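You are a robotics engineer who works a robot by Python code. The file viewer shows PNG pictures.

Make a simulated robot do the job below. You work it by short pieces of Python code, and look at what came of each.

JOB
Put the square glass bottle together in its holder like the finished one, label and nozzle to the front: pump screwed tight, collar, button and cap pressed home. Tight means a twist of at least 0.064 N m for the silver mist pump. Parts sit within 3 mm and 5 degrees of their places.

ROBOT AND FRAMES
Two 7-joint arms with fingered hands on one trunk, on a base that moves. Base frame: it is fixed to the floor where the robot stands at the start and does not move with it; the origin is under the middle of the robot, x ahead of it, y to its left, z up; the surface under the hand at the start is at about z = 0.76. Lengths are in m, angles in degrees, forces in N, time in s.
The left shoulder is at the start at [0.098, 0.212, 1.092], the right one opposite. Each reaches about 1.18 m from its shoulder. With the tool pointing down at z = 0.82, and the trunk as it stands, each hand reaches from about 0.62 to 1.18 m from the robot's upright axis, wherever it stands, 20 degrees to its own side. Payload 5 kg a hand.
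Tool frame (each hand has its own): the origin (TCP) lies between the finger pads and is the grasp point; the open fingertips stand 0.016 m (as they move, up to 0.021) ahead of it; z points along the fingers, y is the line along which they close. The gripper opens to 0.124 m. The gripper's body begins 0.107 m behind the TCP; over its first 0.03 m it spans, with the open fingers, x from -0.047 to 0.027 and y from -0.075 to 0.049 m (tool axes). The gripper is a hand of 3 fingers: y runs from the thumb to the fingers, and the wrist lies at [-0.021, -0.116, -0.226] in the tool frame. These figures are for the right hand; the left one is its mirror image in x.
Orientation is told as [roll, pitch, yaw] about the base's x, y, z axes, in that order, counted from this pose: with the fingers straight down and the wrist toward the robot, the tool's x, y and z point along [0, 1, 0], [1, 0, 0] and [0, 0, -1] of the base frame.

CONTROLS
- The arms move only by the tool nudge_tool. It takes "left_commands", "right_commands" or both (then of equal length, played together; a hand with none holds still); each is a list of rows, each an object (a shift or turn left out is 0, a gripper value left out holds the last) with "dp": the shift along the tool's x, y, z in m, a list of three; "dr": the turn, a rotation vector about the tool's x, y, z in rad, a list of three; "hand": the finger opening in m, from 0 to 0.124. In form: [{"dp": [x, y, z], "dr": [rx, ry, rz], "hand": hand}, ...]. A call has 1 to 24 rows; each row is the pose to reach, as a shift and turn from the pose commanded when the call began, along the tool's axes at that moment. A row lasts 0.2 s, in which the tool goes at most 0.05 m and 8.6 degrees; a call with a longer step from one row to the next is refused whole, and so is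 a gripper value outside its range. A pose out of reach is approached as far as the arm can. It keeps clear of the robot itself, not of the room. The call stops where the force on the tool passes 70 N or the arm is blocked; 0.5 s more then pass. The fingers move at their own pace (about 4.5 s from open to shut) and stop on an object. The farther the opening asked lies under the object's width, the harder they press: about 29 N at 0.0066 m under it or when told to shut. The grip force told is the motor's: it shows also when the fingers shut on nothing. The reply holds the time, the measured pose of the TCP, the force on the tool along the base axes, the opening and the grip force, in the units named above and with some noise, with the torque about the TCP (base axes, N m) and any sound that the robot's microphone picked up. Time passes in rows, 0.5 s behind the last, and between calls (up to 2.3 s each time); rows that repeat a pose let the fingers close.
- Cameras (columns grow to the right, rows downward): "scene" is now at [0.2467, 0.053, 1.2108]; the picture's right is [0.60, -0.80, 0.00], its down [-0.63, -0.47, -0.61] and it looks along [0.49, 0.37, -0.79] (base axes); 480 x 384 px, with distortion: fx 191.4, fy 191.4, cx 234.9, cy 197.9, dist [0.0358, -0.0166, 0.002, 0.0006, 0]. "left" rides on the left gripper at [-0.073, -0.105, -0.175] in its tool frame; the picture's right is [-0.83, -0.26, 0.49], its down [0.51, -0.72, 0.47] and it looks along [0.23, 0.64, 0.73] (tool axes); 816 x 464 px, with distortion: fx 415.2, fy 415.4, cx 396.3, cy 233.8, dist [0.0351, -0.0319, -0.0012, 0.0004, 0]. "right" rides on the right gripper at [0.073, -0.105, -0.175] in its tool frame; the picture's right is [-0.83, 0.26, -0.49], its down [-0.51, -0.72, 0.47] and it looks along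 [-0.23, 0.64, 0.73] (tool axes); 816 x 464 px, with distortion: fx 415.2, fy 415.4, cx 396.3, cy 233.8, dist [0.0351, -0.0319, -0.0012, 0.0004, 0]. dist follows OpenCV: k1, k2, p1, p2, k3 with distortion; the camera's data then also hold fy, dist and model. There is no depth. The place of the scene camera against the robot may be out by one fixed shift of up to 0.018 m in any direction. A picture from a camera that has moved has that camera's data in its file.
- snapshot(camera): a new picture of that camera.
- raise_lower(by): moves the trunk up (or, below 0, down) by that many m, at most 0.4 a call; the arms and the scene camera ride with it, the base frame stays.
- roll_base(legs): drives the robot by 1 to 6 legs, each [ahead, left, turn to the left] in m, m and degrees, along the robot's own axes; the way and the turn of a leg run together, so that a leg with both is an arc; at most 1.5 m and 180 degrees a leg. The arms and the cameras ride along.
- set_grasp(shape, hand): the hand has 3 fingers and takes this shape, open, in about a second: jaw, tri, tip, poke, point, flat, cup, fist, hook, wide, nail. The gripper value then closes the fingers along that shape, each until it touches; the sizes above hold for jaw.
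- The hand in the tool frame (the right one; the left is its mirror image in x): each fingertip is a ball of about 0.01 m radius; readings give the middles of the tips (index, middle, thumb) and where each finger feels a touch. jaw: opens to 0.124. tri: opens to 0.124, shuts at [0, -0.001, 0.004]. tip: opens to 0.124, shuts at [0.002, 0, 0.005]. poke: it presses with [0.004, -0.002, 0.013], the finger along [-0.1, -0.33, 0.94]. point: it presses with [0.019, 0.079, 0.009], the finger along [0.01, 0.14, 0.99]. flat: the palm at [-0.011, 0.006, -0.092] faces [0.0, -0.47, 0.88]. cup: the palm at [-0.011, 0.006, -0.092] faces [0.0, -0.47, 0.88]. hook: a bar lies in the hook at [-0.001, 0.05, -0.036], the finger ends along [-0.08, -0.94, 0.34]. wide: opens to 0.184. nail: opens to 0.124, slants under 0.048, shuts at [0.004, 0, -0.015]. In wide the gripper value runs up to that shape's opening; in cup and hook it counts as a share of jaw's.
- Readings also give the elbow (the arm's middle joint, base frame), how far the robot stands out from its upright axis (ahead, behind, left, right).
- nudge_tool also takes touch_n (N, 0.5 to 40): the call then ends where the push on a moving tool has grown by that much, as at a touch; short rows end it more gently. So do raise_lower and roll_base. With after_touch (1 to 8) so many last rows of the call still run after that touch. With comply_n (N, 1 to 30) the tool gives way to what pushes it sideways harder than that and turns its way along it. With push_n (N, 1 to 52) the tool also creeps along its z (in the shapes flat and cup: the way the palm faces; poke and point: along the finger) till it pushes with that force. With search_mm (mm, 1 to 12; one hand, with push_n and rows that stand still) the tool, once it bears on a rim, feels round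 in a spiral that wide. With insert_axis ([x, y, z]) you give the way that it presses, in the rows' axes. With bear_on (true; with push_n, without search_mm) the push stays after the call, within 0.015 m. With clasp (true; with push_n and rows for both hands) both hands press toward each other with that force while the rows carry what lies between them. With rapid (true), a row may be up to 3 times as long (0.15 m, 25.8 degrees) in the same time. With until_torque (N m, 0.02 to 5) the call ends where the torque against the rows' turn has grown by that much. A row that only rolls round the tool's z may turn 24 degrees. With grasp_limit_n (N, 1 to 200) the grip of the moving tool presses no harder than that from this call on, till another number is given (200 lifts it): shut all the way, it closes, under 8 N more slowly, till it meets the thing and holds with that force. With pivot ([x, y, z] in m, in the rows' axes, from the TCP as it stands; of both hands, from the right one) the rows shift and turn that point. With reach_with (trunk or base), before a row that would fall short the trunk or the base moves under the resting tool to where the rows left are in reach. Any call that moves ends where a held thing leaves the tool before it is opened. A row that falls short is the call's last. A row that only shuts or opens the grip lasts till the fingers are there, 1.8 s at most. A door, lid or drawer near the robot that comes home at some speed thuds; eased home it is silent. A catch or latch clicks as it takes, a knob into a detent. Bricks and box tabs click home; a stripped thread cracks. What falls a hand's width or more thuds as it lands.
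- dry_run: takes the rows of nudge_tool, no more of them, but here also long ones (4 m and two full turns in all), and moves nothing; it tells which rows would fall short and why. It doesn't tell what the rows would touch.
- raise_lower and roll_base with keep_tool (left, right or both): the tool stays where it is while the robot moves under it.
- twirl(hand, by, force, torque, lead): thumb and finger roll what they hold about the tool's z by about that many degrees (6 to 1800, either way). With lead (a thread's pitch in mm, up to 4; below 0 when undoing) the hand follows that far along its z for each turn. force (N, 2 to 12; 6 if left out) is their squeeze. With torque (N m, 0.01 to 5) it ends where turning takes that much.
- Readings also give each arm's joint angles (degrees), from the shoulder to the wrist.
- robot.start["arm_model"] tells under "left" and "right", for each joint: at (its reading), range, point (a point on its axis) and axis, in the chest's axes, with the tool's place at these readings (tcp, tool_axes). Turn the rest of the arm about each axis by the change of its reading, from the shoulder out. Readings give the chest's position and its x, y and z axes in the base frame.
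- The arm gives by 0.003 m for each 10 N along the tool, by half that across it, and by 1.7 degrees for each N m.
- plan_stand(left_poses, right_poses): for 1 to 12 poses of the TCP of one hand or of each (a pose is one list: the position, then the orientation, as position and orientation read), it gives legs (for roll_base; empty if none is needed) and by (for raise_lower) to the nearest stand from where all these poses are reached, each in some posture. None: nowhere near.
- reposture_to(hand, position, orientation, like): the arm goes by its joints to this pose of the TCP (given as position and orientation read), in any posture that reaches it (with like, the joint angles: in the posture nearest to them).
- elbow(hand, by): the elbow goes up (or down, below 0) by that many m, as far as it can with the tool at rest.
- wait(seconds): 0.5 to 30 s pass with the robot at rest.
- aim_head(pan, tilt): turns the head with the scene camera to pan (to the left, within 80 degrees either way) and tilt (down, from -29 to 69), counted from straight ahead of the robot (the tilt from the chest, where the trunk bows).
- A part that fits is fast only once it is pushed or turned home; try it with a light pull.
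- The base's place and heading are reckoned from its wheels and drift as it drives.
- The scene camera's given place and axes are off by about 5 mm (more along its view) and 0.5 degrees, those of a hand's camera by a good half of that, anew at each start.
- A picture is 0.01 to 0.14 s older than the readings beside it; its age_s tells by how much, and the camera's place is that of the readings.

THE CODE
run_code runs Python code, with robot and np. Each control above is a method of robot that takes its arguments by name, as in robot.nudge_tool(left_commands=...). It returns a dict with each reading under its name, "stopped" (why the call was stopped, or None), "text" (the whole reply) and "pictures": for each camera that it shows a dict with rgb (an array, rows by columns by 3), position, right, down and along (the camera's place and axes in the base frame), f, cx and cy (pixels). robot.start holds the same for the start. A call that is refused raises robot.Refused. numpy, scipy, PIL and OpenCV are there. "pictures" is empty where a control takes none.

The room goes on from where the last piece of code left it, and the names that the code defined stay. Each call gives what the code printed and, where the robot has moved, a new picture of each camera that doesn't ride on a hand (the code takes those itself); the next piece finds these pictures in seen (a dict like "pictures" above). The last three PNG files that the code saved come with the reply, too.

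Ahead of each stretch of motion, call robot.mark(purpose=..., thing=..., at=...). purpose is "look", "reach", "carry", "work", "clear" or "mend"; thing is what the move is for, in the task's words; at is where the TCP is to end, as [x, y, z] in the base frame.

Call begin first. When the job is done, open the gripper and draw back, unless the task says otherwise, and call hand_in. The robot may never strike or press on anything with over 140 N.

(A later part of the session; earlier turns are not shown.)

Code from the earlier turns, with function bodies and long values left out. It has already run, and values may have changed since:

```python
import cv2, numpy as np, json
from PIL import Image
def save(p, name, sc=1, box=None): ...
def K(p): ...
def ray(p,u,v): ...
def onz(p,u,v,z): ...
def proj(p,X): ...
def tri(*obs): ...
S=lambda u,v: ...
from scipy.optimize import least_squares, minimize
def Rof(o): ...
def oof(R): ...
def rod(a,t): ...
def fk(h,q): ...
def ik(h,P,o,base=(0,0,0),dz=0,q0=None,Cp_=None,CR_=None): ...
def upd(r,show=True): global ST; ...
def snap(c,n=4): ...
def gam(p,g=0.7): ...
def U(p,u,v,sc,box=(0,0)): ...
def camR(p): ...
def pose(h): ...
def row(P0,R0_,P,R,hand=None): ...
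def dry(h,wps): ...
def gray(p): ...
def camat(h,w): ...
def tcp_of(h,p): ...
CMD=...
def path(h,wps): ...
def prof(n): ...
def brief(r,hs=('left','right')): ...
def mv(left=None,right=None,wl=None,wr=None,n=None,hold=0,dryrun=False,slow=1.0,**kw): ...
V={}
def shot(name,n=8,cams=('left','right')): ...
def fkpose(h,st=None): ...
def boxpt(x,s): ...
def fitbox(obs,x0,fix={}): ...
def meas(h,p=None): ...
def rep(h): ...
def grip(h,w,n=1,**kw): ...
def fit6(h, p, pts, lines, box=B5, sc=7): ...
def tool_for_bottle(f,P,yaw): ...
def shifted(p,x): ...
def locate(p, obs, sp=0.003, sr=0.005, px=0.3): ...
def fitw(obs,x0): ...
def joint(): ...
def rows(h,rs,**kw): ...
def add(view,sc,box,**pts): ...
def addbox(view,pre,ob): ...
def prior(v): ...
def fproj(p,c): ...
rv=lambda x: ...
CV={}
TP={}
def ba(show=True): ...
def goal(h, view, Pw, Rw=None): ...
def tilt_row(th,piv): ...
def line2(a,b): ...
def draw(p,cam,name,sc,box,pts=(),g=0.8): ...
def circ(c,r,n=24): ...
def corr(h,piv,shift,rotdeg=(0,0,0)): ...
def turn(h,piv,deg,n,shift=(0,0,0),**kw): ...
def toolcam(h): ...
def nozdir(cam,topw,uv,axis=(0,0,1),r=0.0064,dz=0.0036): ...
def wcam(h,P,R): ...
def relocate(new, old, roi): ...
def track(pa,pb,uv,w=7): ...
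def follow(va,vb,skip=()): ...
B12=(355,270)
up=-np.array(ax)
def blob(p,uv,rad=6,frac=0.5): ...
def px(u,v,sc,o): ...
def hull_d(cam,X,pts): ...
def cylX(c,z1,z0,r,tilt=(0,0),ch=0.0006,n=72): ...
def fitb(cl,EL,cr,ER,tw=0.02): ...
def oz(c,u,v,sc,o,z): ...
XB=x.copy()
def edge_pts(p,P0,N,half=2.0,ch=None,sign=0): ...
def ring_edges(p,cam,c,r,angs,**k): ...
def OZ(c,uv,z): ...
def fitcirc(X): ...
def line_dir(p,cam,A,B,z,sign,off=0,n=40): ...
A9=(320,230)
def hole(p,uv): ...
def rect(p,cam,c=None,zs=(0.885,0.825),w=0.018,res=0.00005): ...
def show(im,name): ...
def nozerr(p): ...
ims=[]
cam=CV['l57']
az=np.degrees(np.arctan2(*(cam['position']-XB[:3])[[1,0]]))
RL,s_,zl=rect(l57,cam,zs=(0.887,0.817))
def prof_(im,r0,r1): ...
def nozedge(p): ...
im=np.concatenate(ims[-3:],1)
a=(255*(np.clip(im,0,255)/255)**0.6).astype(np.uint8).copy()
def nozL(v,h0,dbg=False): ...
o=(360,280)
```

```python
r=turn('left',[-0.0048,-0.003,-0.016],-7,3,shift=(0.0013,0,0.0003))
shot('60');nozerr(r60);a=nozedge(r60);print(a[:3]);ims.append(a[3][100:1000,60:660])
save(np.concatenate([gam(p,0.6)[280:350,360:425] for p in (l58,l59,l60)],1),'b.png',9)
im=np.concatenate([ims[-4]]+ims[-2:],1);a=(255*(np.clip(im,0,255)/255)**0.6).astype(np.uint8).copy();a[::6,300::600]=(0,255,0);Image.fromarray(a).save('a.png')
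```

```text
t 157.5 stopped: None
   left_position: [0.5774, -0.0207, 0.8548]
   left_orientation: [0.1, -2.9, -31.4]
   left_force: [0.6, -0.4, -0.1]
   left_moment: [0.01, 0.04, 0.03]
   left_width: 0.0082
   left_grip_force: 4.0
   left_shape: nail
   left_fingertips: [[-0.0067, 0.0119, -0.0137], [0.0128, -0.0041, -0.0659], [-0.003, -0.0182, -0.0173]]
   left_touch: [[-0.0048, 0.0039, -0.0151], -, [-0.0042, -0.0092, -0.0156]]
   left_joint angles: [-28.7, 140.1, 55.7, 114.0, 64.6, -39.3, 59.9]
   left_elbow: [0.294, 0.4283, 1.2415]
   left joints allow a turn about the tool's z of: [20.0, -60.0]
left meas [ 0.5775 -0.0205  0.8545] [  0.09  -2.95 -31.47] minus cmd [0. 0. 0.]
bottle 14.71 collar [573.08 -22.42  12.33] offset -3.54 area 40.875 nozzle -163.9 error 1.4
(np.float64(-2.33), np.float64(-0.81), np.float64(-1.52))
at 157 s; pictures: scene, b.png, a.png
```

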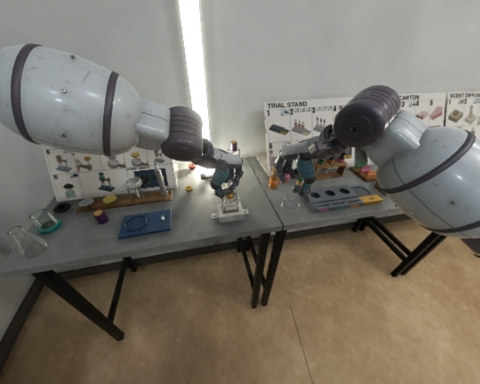

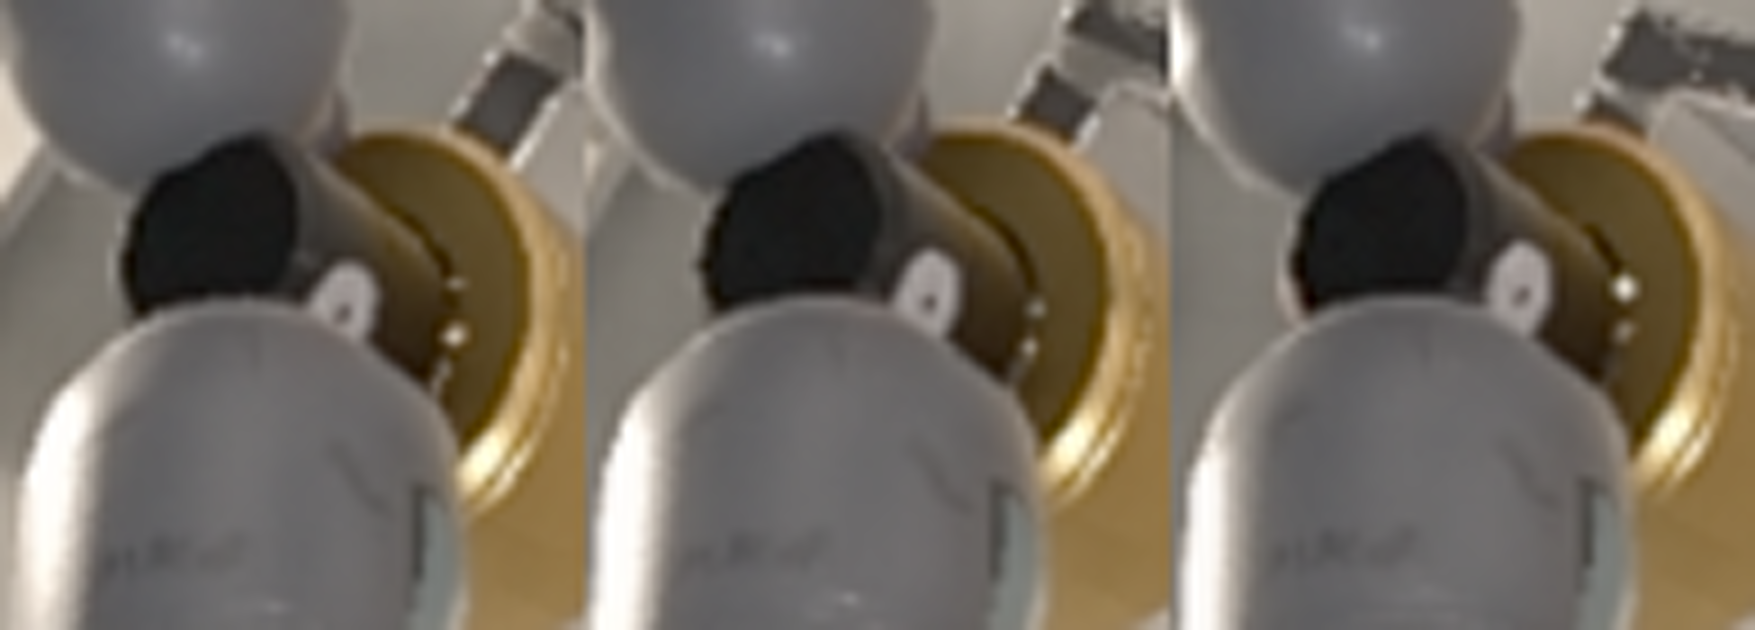

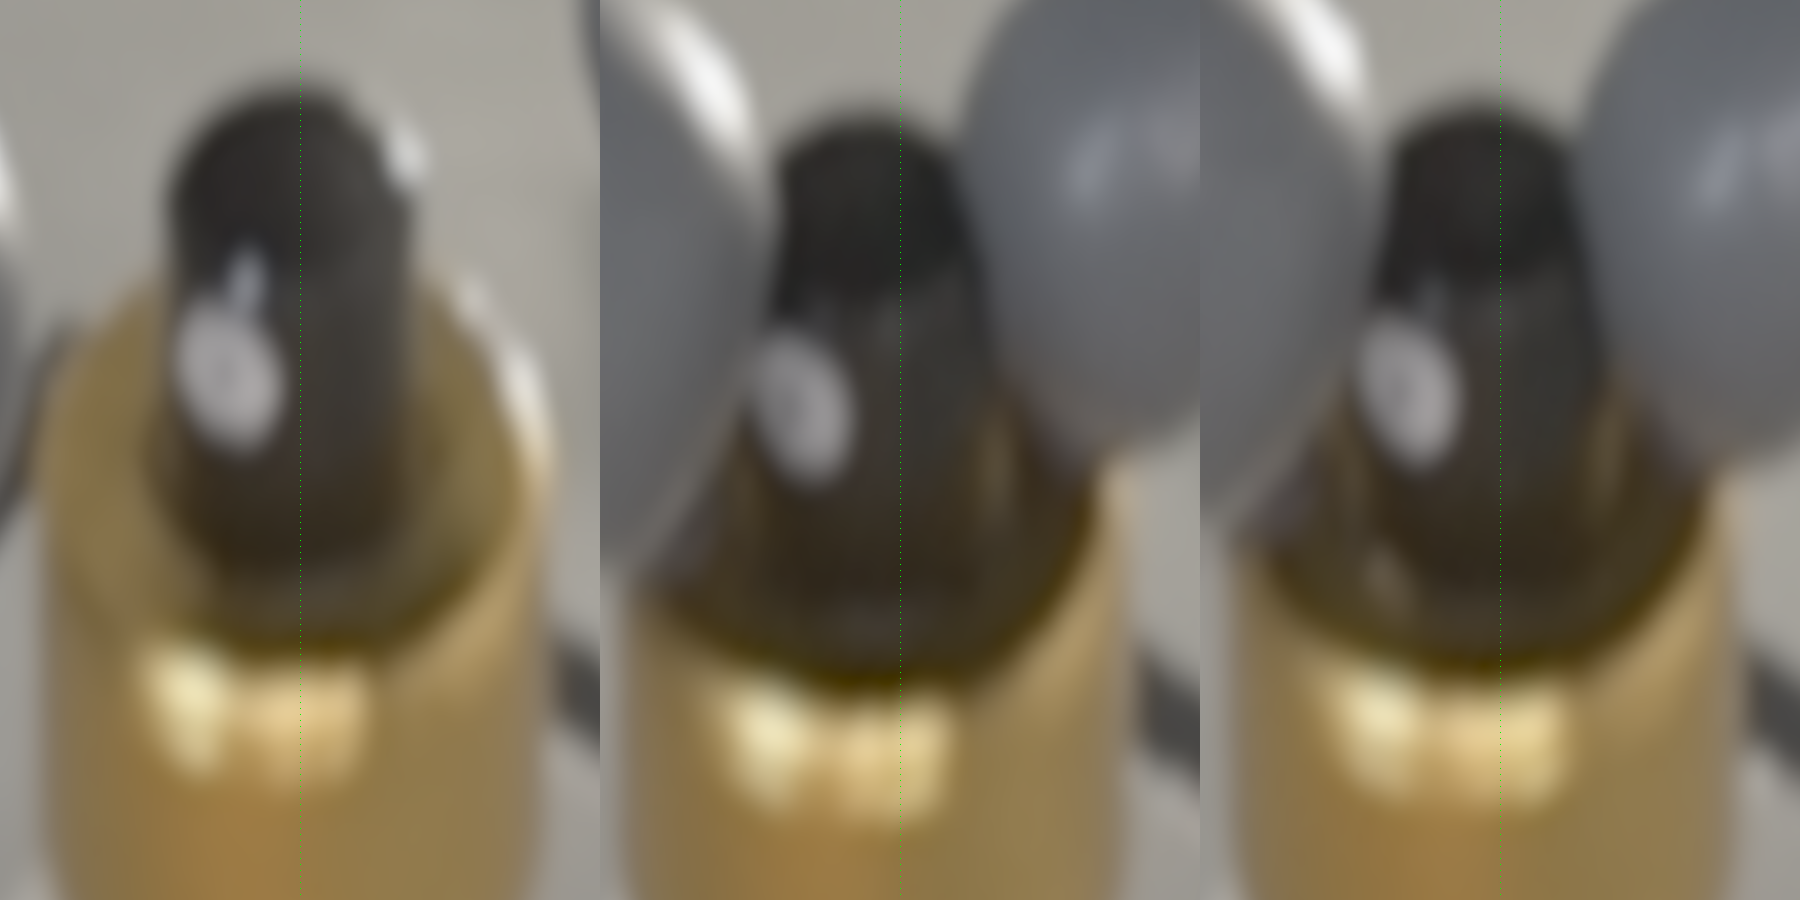

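```python
nozL('l60',px(1521-1170,293,9,o),True)
def nozL2(v,h0):
    # nozzle from the free rim of its disc, axis from the collar's rim
    p=V[v];P,R=prior(v);cam=wcam('left',P,R)
    c2=OZ(cam,np.array(h0),0.8685);az=np.degrees(np.arctan2(*(cam['position']-c2)[[1,0]]));c2=c2+[0.0064,0.0018,0];c2[2]=0.859
    for it in range(4):
        e,st=ring_edges(p,cam,c2,0.0116,np.arange(az+15,az+125,3),sign=1,half=2.5);X2=np.array([OZ(cam,u,0.859) for u in e])
        s=least_squares(lambda x:(np.hypot(*(X2[:,:2]-x).T)-0.0118)*1e4,c2[:2],x_scale=1e-3,loss='soft_l1');c2=np.r_[s.x,0.859]
    a=np.radians(np.arange(-150,25,8));N=np.c_[np.cos(a),np.sin(a)];e,st=edge_pts(p,np.array(h0)+N*[3.6,5.2],N,half=1.8,sign=-1,ch=(0,0,1))
    def disc(x):
        t=np.linspace(0,2*np.pi,60);n=np.array([np.cos(x[0]),np.sin(x[0]),0]);l=np.array([-n[1],n[0],0])
        return np.r_[c2[:2],x[1]]+0.0067*n+0.00272*(np.cos(t)[:,None]*l+np.sin(t)[:,None]*np.array([0,0,1]))
    s=least_squares(lambda x:hull_d(cam,disc(x),e),[np.radians(-164),0.8685],x_scale=[.1,1e-3]);print(v,round(np.degrees(s.x[0]),1),round(s.x[1],4),round(np.std(s.fun),2))
for v,h in (('l49',px(589,486,20,(365,285))),('l50',px(510,474,12,B12)),('l53',px(524,548,12,B12)),('l54',px(497,500,12,B12)),('l55',px(480,517,12,B12)),('l56',px(478,523,12,B12)),('l57',px(328,306,9,o)),('l58',px(344,313,9,o)),('l59',px(344,300,9,o)),('l60',px(351,293,9,o))): nozL2(v,h)
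```

```text
l60 az -179.6 nozzle by top, by collar [np.float64(-166.1), np.float64(-163.1)]
l49 -171.4 0.8682 0.1
l50 -168.4 0.8681 0.13
l53 -167.6 0.8682 0.13
l54 -168.4 0.8682 0.09
l55 -168.1 0.8683 0.11
l56 -163.5 0.8688 0.13
l57 -161.5 0.8686 0.11
l58 -162.8 0.8686 0.14
l59 -163.2 0.8684 0.18
l60 -165.2 0.8685 0.11
at 157 s; pictures: b.png
```

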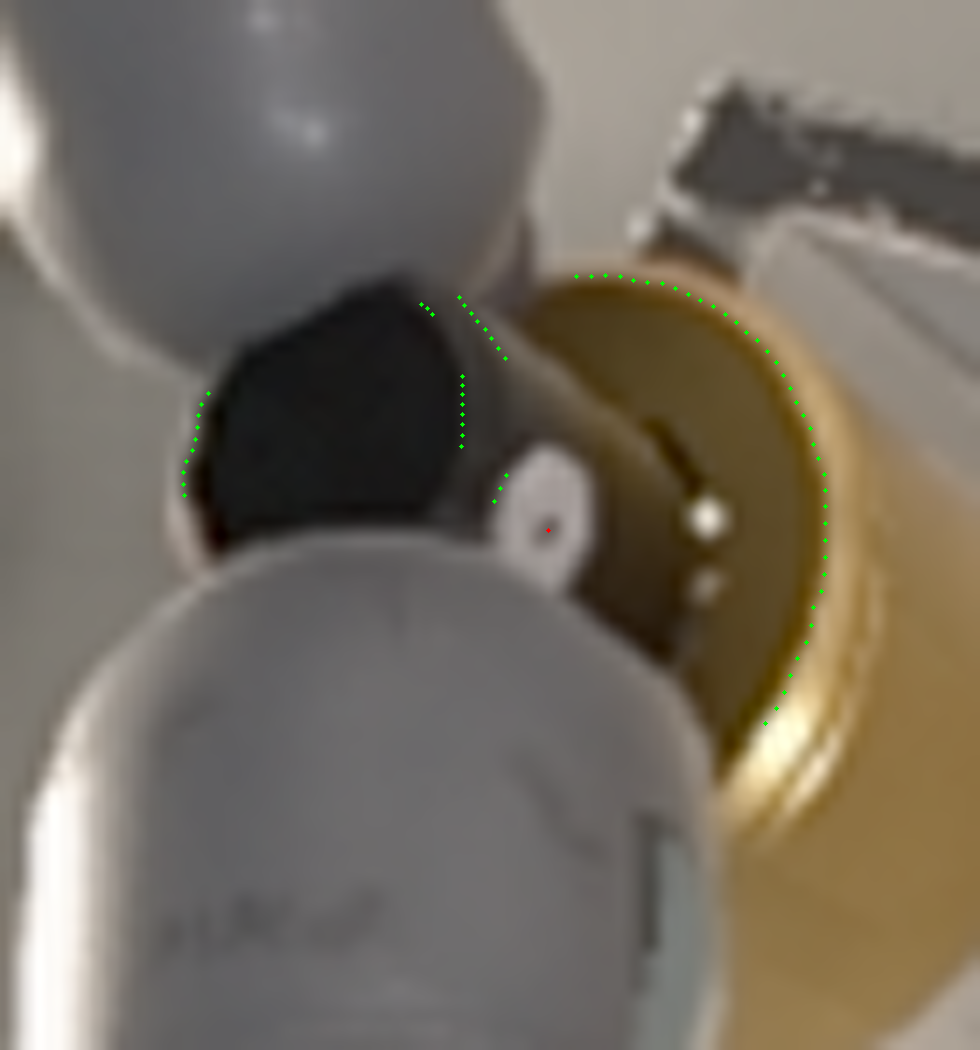

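```python
r=turn('left',[-0.0048,-0.003,-0.016],-6,3,shift=(0.0005,0,0.0002))
shot('61');nozerr(r61);a=nozedge(r61);print(a[:3]);ims.append(a[3][100:1000,60:660])
nozL2('l61',px(353,288,9,o));nozL('l61',px(353,288,9,o))
save(np.concatenate([gam(p,0.6)[280:350,360:425] for p in (l59,l60,l61)],1),'b.png',9)
```

```text
t 158.3 stopped: None
   left_position: [0.579, -0.0207, 0.8557]
   left_orientation: [-0.2, -2.9, -37.7]
   left_force: [0.4, 0.0, -0.9]
   left_moment: [0.01, 0.02, 0.01]
   left_width: 0.0078
   left_grip_force: 3.7
   left_shape: nail
   left_fingertips: [[-0.0067, 0.0119, -0.0137], [0.0128, -0.0041, -0.0659], [-0.0029, -0.017, -0.0164]]
   left_touch: [[-0.0053, 0.0051, -0.0149], -, [-0.0036, -0.0089, -0.0158]]
   left_joint angles: [-28.6, 139.7, 55.2, 112.5, 70.3, -34.9, 49.6]
   left_elbow: [0.2929, 0.4322, 1.2388]
   left joints allow a turn about the tool's z of: [10.0, -60.0]
left meas [ 0.5786 -0.0208  0.8554] [ -0.21  -2.91 -37.61] minus cmd [0. 0. 0.]
bottle 13.73 collar [573.7  -22.84  12.25] offset -3.82 area 38.4375 nozzle -166.8 error -0.6
(np.float64(-1.92), np.float64(-0.12), np.float64(-1.81))
l61 -170.0 0.8686 0.12
l61 az 174.0 nozzle by top, by collar [np.float64(-178.70000000000005), np.float64(-167.10000000000002)]
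at 158 s; pictures: scene, b.png
```

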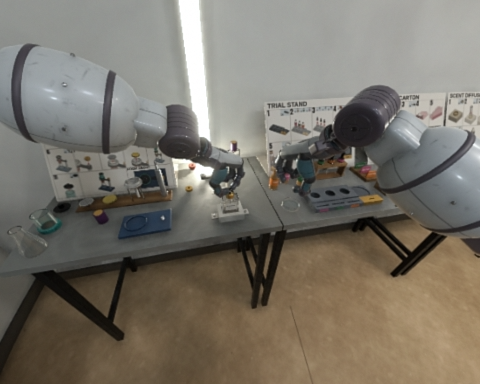

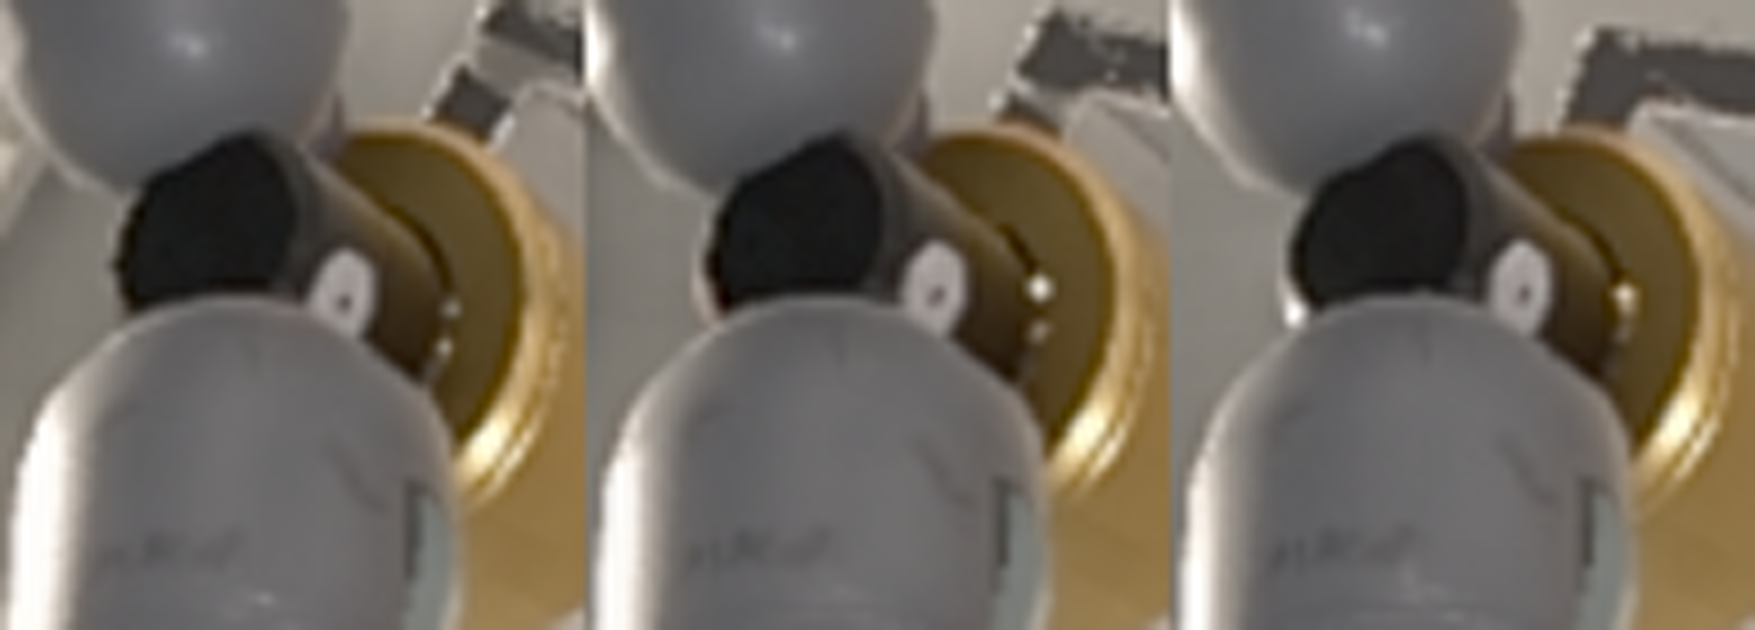

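```python
robot.mark(purpose='work',thing='button',at=[0.5786,-0.0208,0.8585])
r=rows('left',[{'dp':(up*d).tolist()} for d in (0.002,0.0035,0.0035,0.0035,0.0035)])
shot('62');nozerr(r62);a=nozedge(r62);print(a[:3]);ims.append(a[3][100:1000,60:660])
im=np.concatenate(ims[-2:],1);a=(255*(np.clip(im,0,255)/255)**0.6).astype(np.uint8).copy();a[::6,300::600]=(0,255,0);a[[80,660],::6]=(0,255,0);Image.fromarray(a).save('a.png')
save(np.concatenate([gam(p,0.6)[280:350,360:425] for p in (l61,l62)],1),'b.png',9)
```

```text
t 159.4 stopped: None
   left_position: [0.5784, -0.021, 0.8596]
   left_orientation: [-0.3, -2.8, -37.5]
   left_force: [-0.9, -0.2, -1.0]
   left_mean force: [-0.25, 0.15, -1.69]
   left_moment: [0.02, 0.0, -0.03]
   left_width: 0.0077
   left_grip_force: 3.9
   left_shape: nail
   left_fingertips: [[-0.0067, 0.0119, -0.0137], [0.0128, -0.0041, -0.0659], [-0.0033, -0.0179, -0.017]]
   left_touch: [[-0.0054, 0.005, -0.0149], -, [-0.0041, -0.0086, -0.0146]]
   left_joint angles: [-28.2, 139.7, 55.3, 112.5, 71.0, -35.0, 49.2]
   left_elbow: [0.2919, 0.4318, 1.2429]
   left joints allow a turn about the tool's z of: [10.0, -60.0]
left meas [ 0.5785 -0.0211  0.8594] [ -0.21  -2.87 -37.54] minus cmd [0. 0. 0.]
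bottle 23.56 collar [575.85 -20.45  12.13] offset -4.56 area 412.625 nozzle -175.4 error -19.0
code102:4: RuntimeWarning: invalid value encountered in scalar divide
  v=A[r0:r1].mean(0);d=np.gradient(v)*sg;d=d[c0:c1];w=np.clip(d-0.5*d.max(),0,None);return (w@s[c0:c1])/w.sum()*1000,d.max()
(np.float64(-2.25), np.float64(-0.01), np.float64(-2.24))
at 159 s; pictures: scene, a.png, b.png
```

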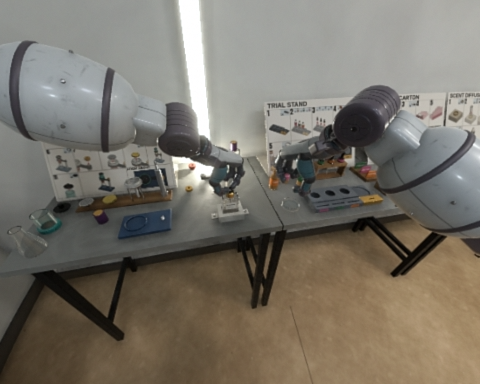

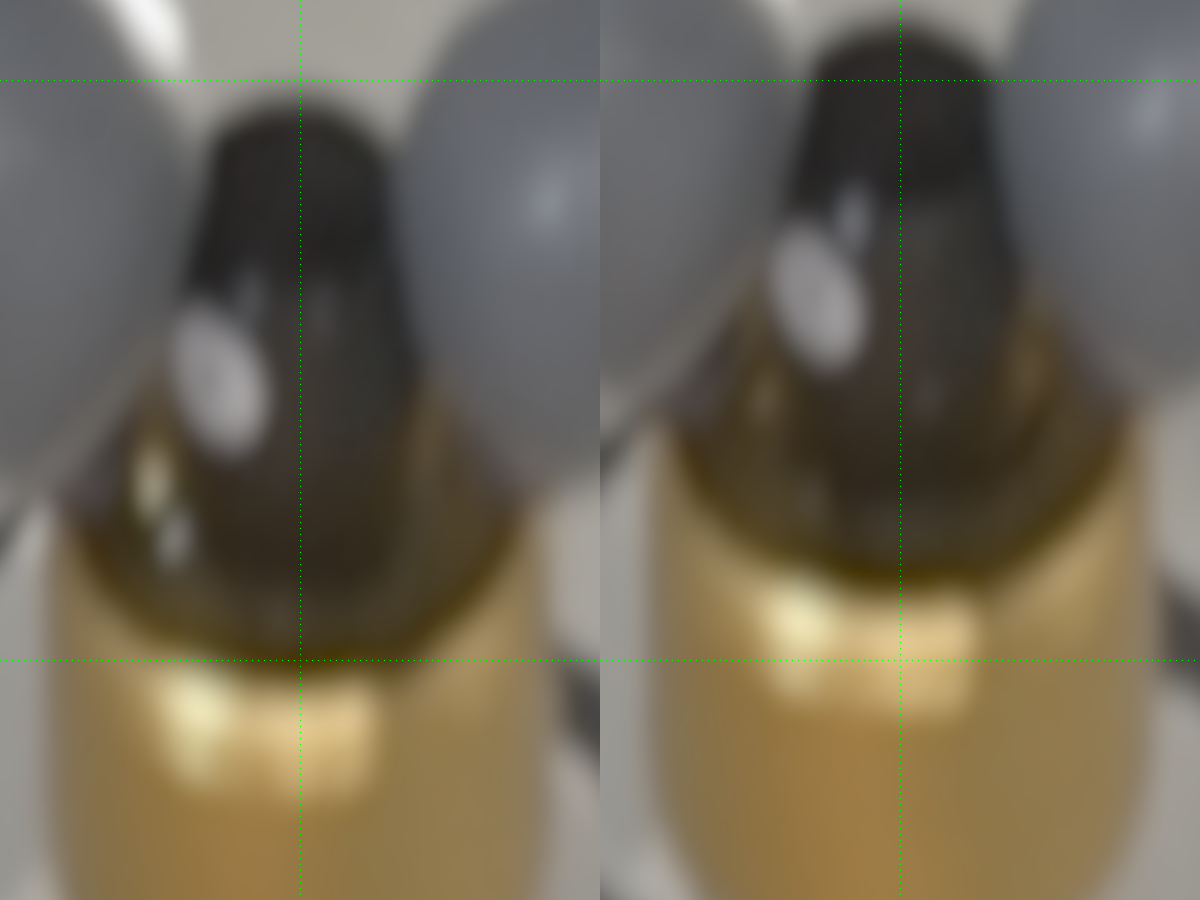

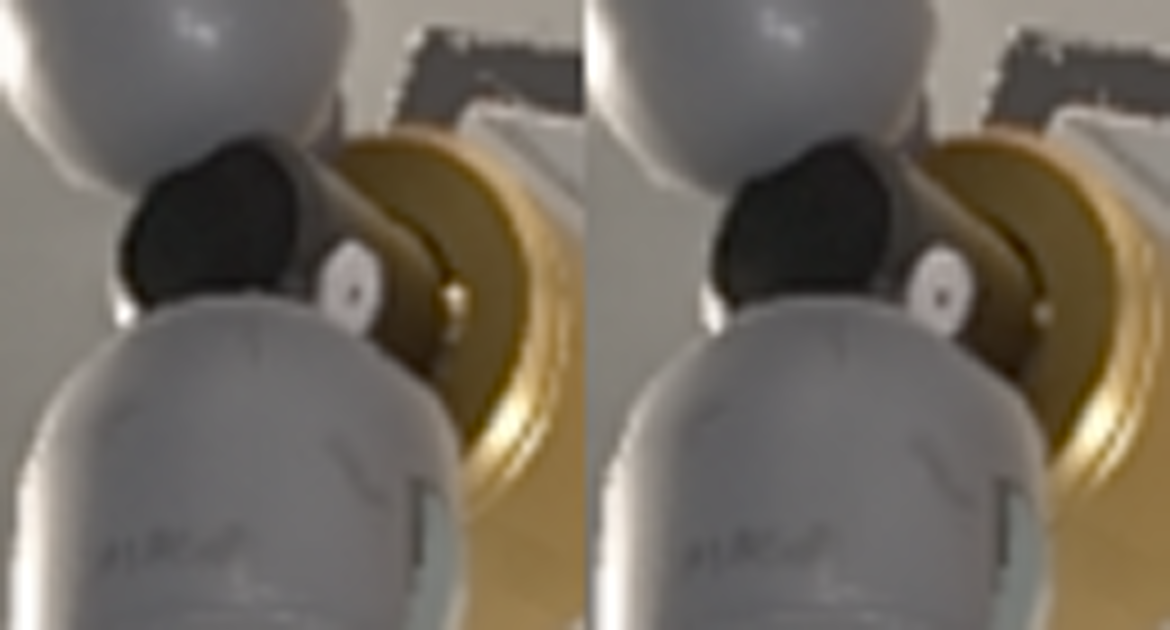

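```python
robot.mark(purpose='work',thing='button',at=[0.5786,-0.0208,0.8548])
r=rows('left',[{'dp':(-up*d).tolist()} for d in (0.002,0.004,0.005,0.005,0.005)])
if r['left_mean force'][2]>-0.5:
    robot.mark(purpose='clear',thing='button',at=[0.5786,-0.0208,0.8548])
    r=grip('left',0.03)
shot('63',16);nozerr(r63);a=nozedge(r63);print(a[:3]);ims.append(a[3][100:1000,60:660])
im=np.concatenate([ims[3],ims[-1]],1);a=(255*(np.clip(im,0,255)/255)**0.6).astype(np.uint8).copy();a[::6,300::600]=(0,255,0);a[[80,660],::6]=(0,255,0);Image.fromarray(a).save('a.png')
follow('l53','l63');ba(False);print(TP['l63'][0],oof(TP['l63'][1]))
cam=CV['l63'];print('az',np.degrees(np.arctan2(*(cam['position']-XB[:3])[[1,0]])))
RL,s_,zl=rect(l63,cam,zs=(0.887,0.817));show(RL,'c.png');save(gam(l63,0.8),'b.png',5,(320,230,560,464))
```

```text
t 160.5 stopped: None
   left_position: [0.5789, -0.0217, 0.8548]
   left_orientation: [-0.2, -2.8, -37.5]
   left_force: [1.0, -1.6, 0.5]
   left_mean force: [-0.2, -0.63, 0.48]
   left_moment: [0.04, -0.05, 0.0]
   left_width: 0.0078
   left_grip_force: 4.2
   left_shape: nail
   left_fingertips: [[-0.0067, 0.0119, -0.0137], [0.0128, -0.0041, -0.0659], [-0.0034, -0.0162, -0.0172]]
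   left_touch: [[-0.0046, 0.0036, -0.0148], -, [-0.004, -0.0079, -0.0165]]
   left_joint angles: [-28.6, 139.7, 55.1, 112.5, 70.4, -34.8, 49.5]
   left_elbow: [0.2951, 0.434, 1.2394]
   left joints allow a turn about the tool's z of: [10.0, -60.0]
left meas [ 0.5789 -0.0211  0.8544] [ -0.21  -2.85 -37.5 ] minus cmd [0. 0. 0.]
t 162.1 stopped: None
   left_position: [0.5788, -0.0215, 0.8546]
   left_orientation: [-0.3, -2.8, -37.5]
   left_force: [0.4, 0.0, 0.0]
   left_mean force: [-0.26, -0.1, 0.38]
   left_moment: [-0.02, 0.01, -0.01]
   left_width: 0.0302
   left_grip_force: 0.0
   left_shape: nail
   left_fingertips: [[-0.0046, 0.0254, -0.0137], [0.0128, -0.0039, -0.0571], [-0.0032, -0.0255, -0.0164]]
   left_joint angles: [-28.6, 139.7, 55.1, 112.5, 70.4, -34.8, 49.5]
   left_elbow: [0.2951, 0.434, 1.2394]
   left joints allow a turn about the tool's z of: [10.0, -60.0]
bottle 13.68 collar [574.21 -22.34  12.34] offset -4.1 area 40.03125 nozzle -170.0 error -3.6
(np.float64(-1.99), np.float64(-0.06), np.float64(-1.92))
{'hNRt': [0.9, -3.9], 'hNRb': [0.7, -3.9], 'hNLt': [3.0, -2.4], 'hNLb': [2.8, -2.8], 'hR': [0.3, -2.9], 'hL': [2.4, -1.2]}
HE left [-0.3  0.5  1.5] [-0.12  0.08 -0.17] sd [0.5 0.5 1.5] right [ 3.5 -2.  -1.4] [-0.05  0.04  0.09] sd [0.6 0.6 1.5] pre [-0.6476  1.6135 -2.9463]
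[ 0.5792 -0.0207  0.8544] [ -0.2728  -2.8322 -37.4838]
az 173.99072952997983
at 162 s; pictures: scene, a.png, c.png, b.png
```

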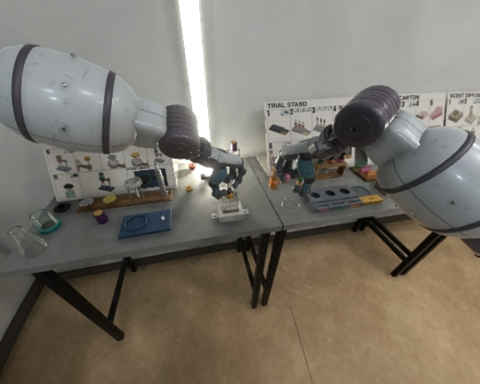

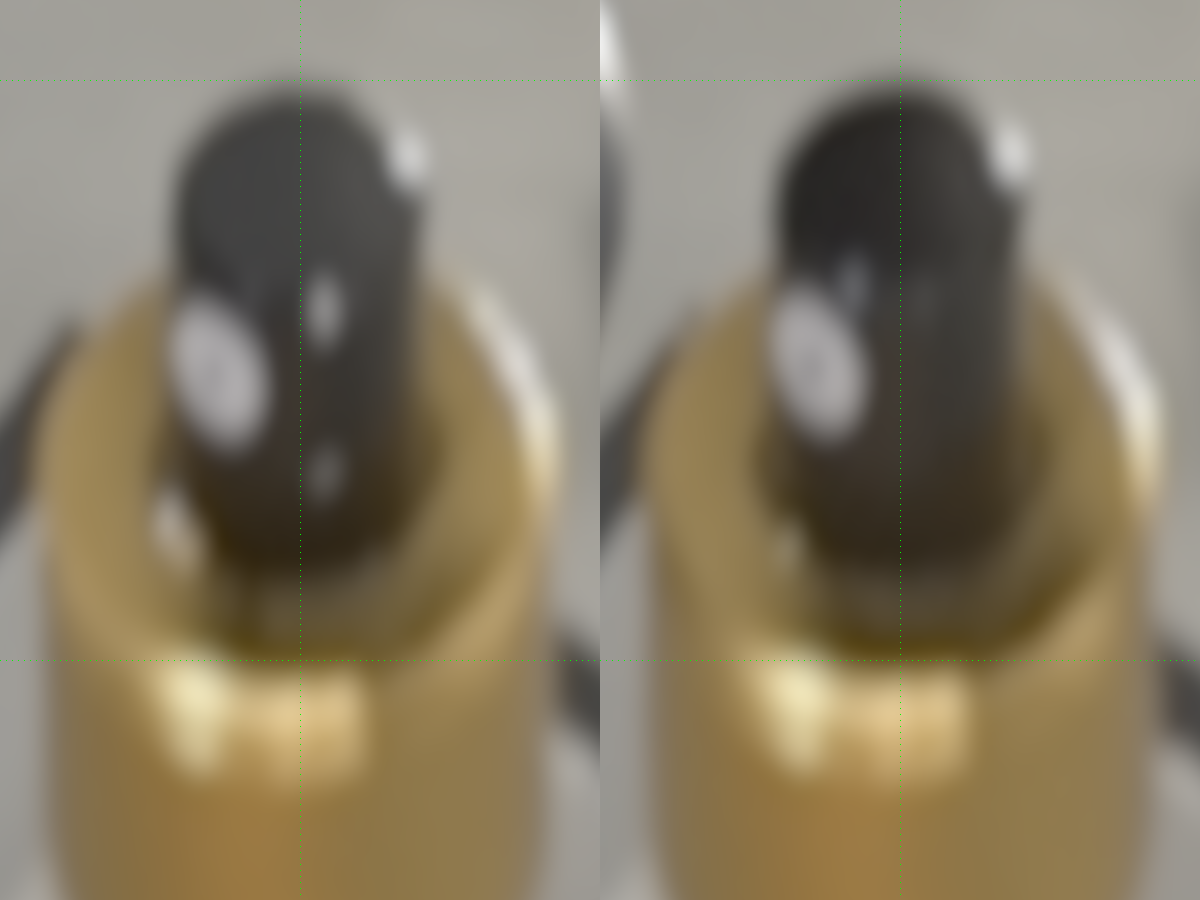

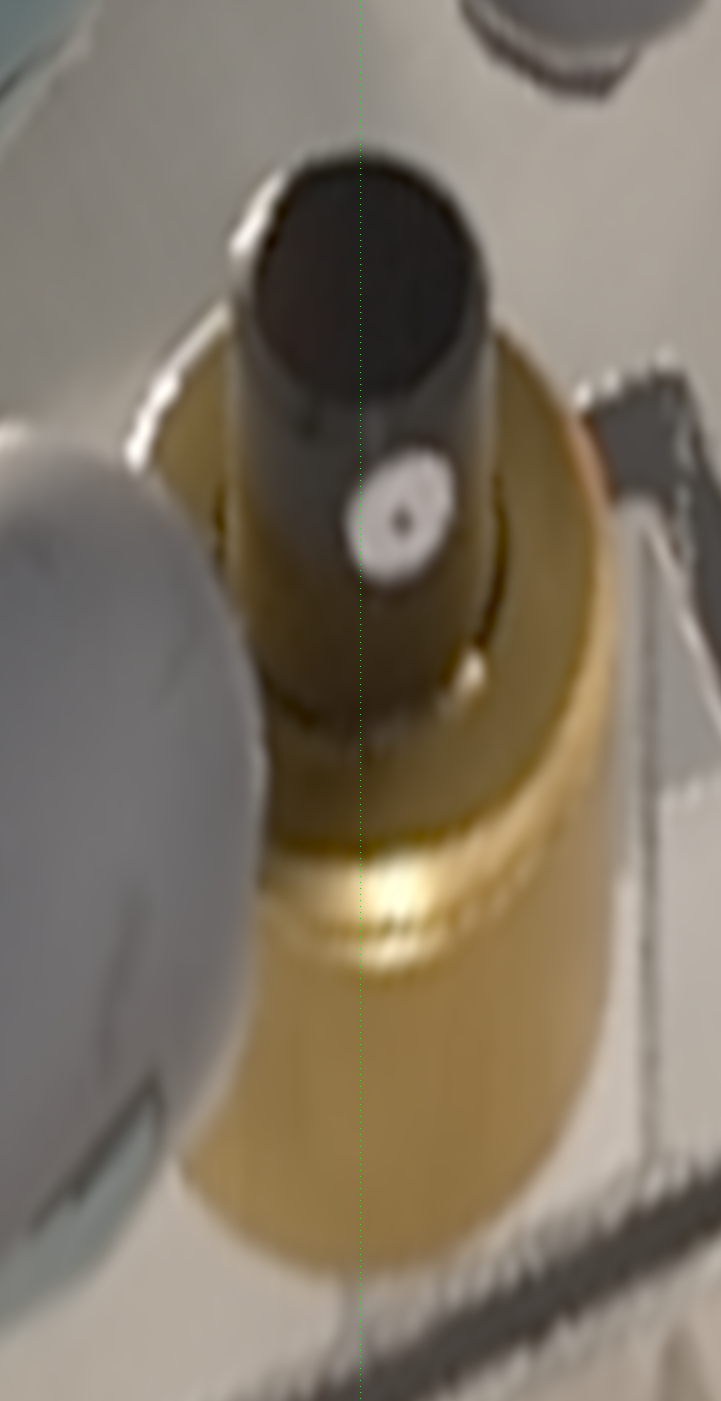

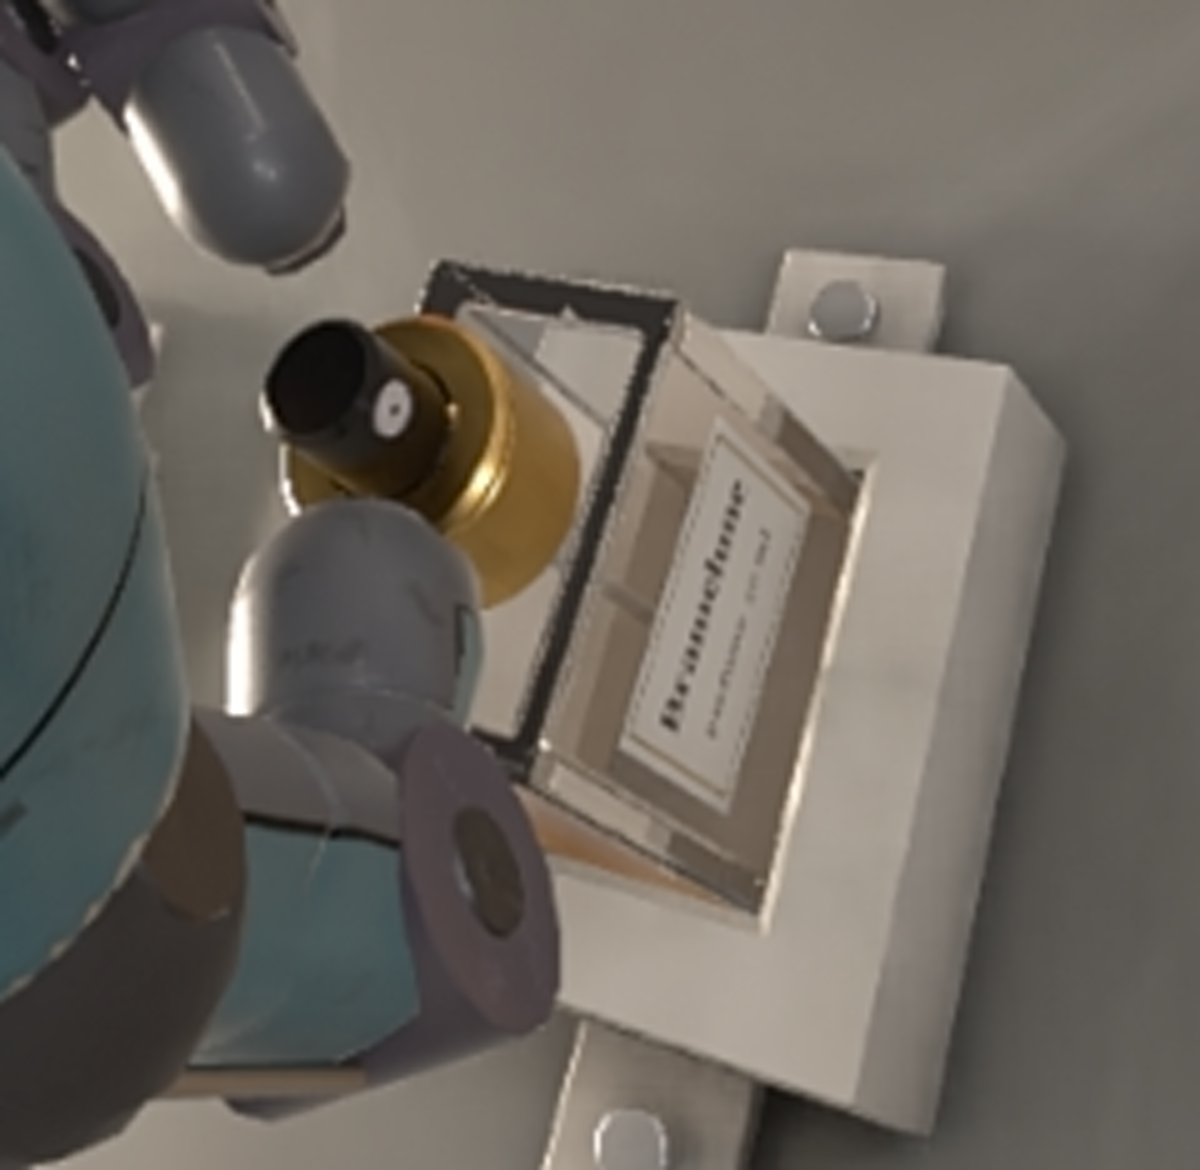

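```python
P,R=CMD['left']
wps=[[P[0],P[1],0.882,*oof(R)],[0.565,0.02,0.897,0,-2.5,-35],[0.52,0.2,0.895,0,-2.5,-20],[0.518,0.37,0.85,0,-2.5,-7],[0.5217,0.3941,0.808,0,-2.5,-5]]
d=mv(left=wps,wl=0.046,dryrun=True)
f,c=path('left',wps);m=1
while prof(m)[1]<c: m+=1
for u in prof(m)[0]: print(f(u)[0].round(3))
```

```text
12 rows every row is in reach
left fingertips at the last pose, as now bent (base frame): [[0.546, 0.388, 0.823], [0.517, 0.408, 0.865], [0.495, 0.394, 0.823]]
[ 0.579 -0.021  0.875]
[0.57  0.006 0.892]
[0.558 0.049 0.897]
[0.547 0.094 0.896]
[0.535 0.139 0.896]
[0.524 0.183 0.895]
[0.52  0.228 0.888]
[0.519 0.272 0.876]
[0.519 0.317 0.864]
[0.518 0.361 0.852]
[0.52  0.384 0.826]
[0.522 0.394 0.808]
at 162 s; pictures: scene
```

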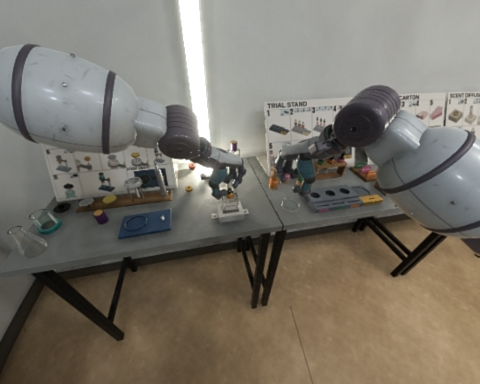

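```python
wps=[[P[0],P[1],0.897,*oof(R)],[0.52,0.2,0.895,0,-2.5,-20],[0.518,0.37,0.85,0,-2.5,-7],[0.5217,0.3941,0.808,0,-2.5,-5]]
f,c=path('left',wps)
print([f(u)[0].round(3).tolist() for u in prof(15)[0][:4]])
robot.mark(purpose='reach',thing='cap',at=[0.5217,0.3941,0.774])
d=mv(left=wps,wl=0.046,n=15,dryrun=True)
if 'every row is in reach' in d['text']:
    r=mv(left=wps,wl=0.046,n=15);rep('left')
    shot('64');save(gam(l64,0.7),'a.png',1.6);save(gam(l64,0.7),'b.png',5,(320,230,560,464));nozerr(r64)
    save(gam(r64,0.8),'c.png',6,(110,40,310,240))
```

```text
[[0.579, -0.021, 0.871], [0.578, -0.018, 0.897], [0.569, 0.018, 0.897], [0.559, 0.053, 0.896]]
15 rows every row is in reach
left fingertips at the last pose, as now bent (base frame): [[0.546, 0.388, 0.823], [0.517, 0.408, 0.865], [0.495, 0.394, 0.823]]
t 165.6 stopped: None
   left_position: [0.5212, 0.3957, 0.808]
   left_orientation: [0.0, -2.5, -5.2]
   left_force: [-0.4, 0.0, 0.1]
   left_moment: [0.0, -0.02, -0.02]
   left_width: 0.0448
   left_grip_force: 0.1
   left_shape: nail
   left_fingertips: [[-0.0031, 0.0332, -0.014], [0.0128, -0.0039, -0.0571], [-0.0031, -0.0338, -0.0161]]
   left_joint angles: [-13.9, 95.5, 39.0, 116.5, 64.0, -45.2, 39.5]
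   left_elbow: [0.0122, 0.6311, 1.1162]
   left joints allow a turn about the tool's z of: [200.0, -140.0]
left meas [0.521  0.3949 0.8077] [-0.02 -2.51 -5.22] minus cmd [-0.0007  0.0008 -0.0003]
bottle 13.6 collar [574.2  -22.54  12.29] offset -4.15 area 38.234375 nozzle -170.6 error -4.2
at 166 s; pictures: scene, a.png, b.png, c.png
```

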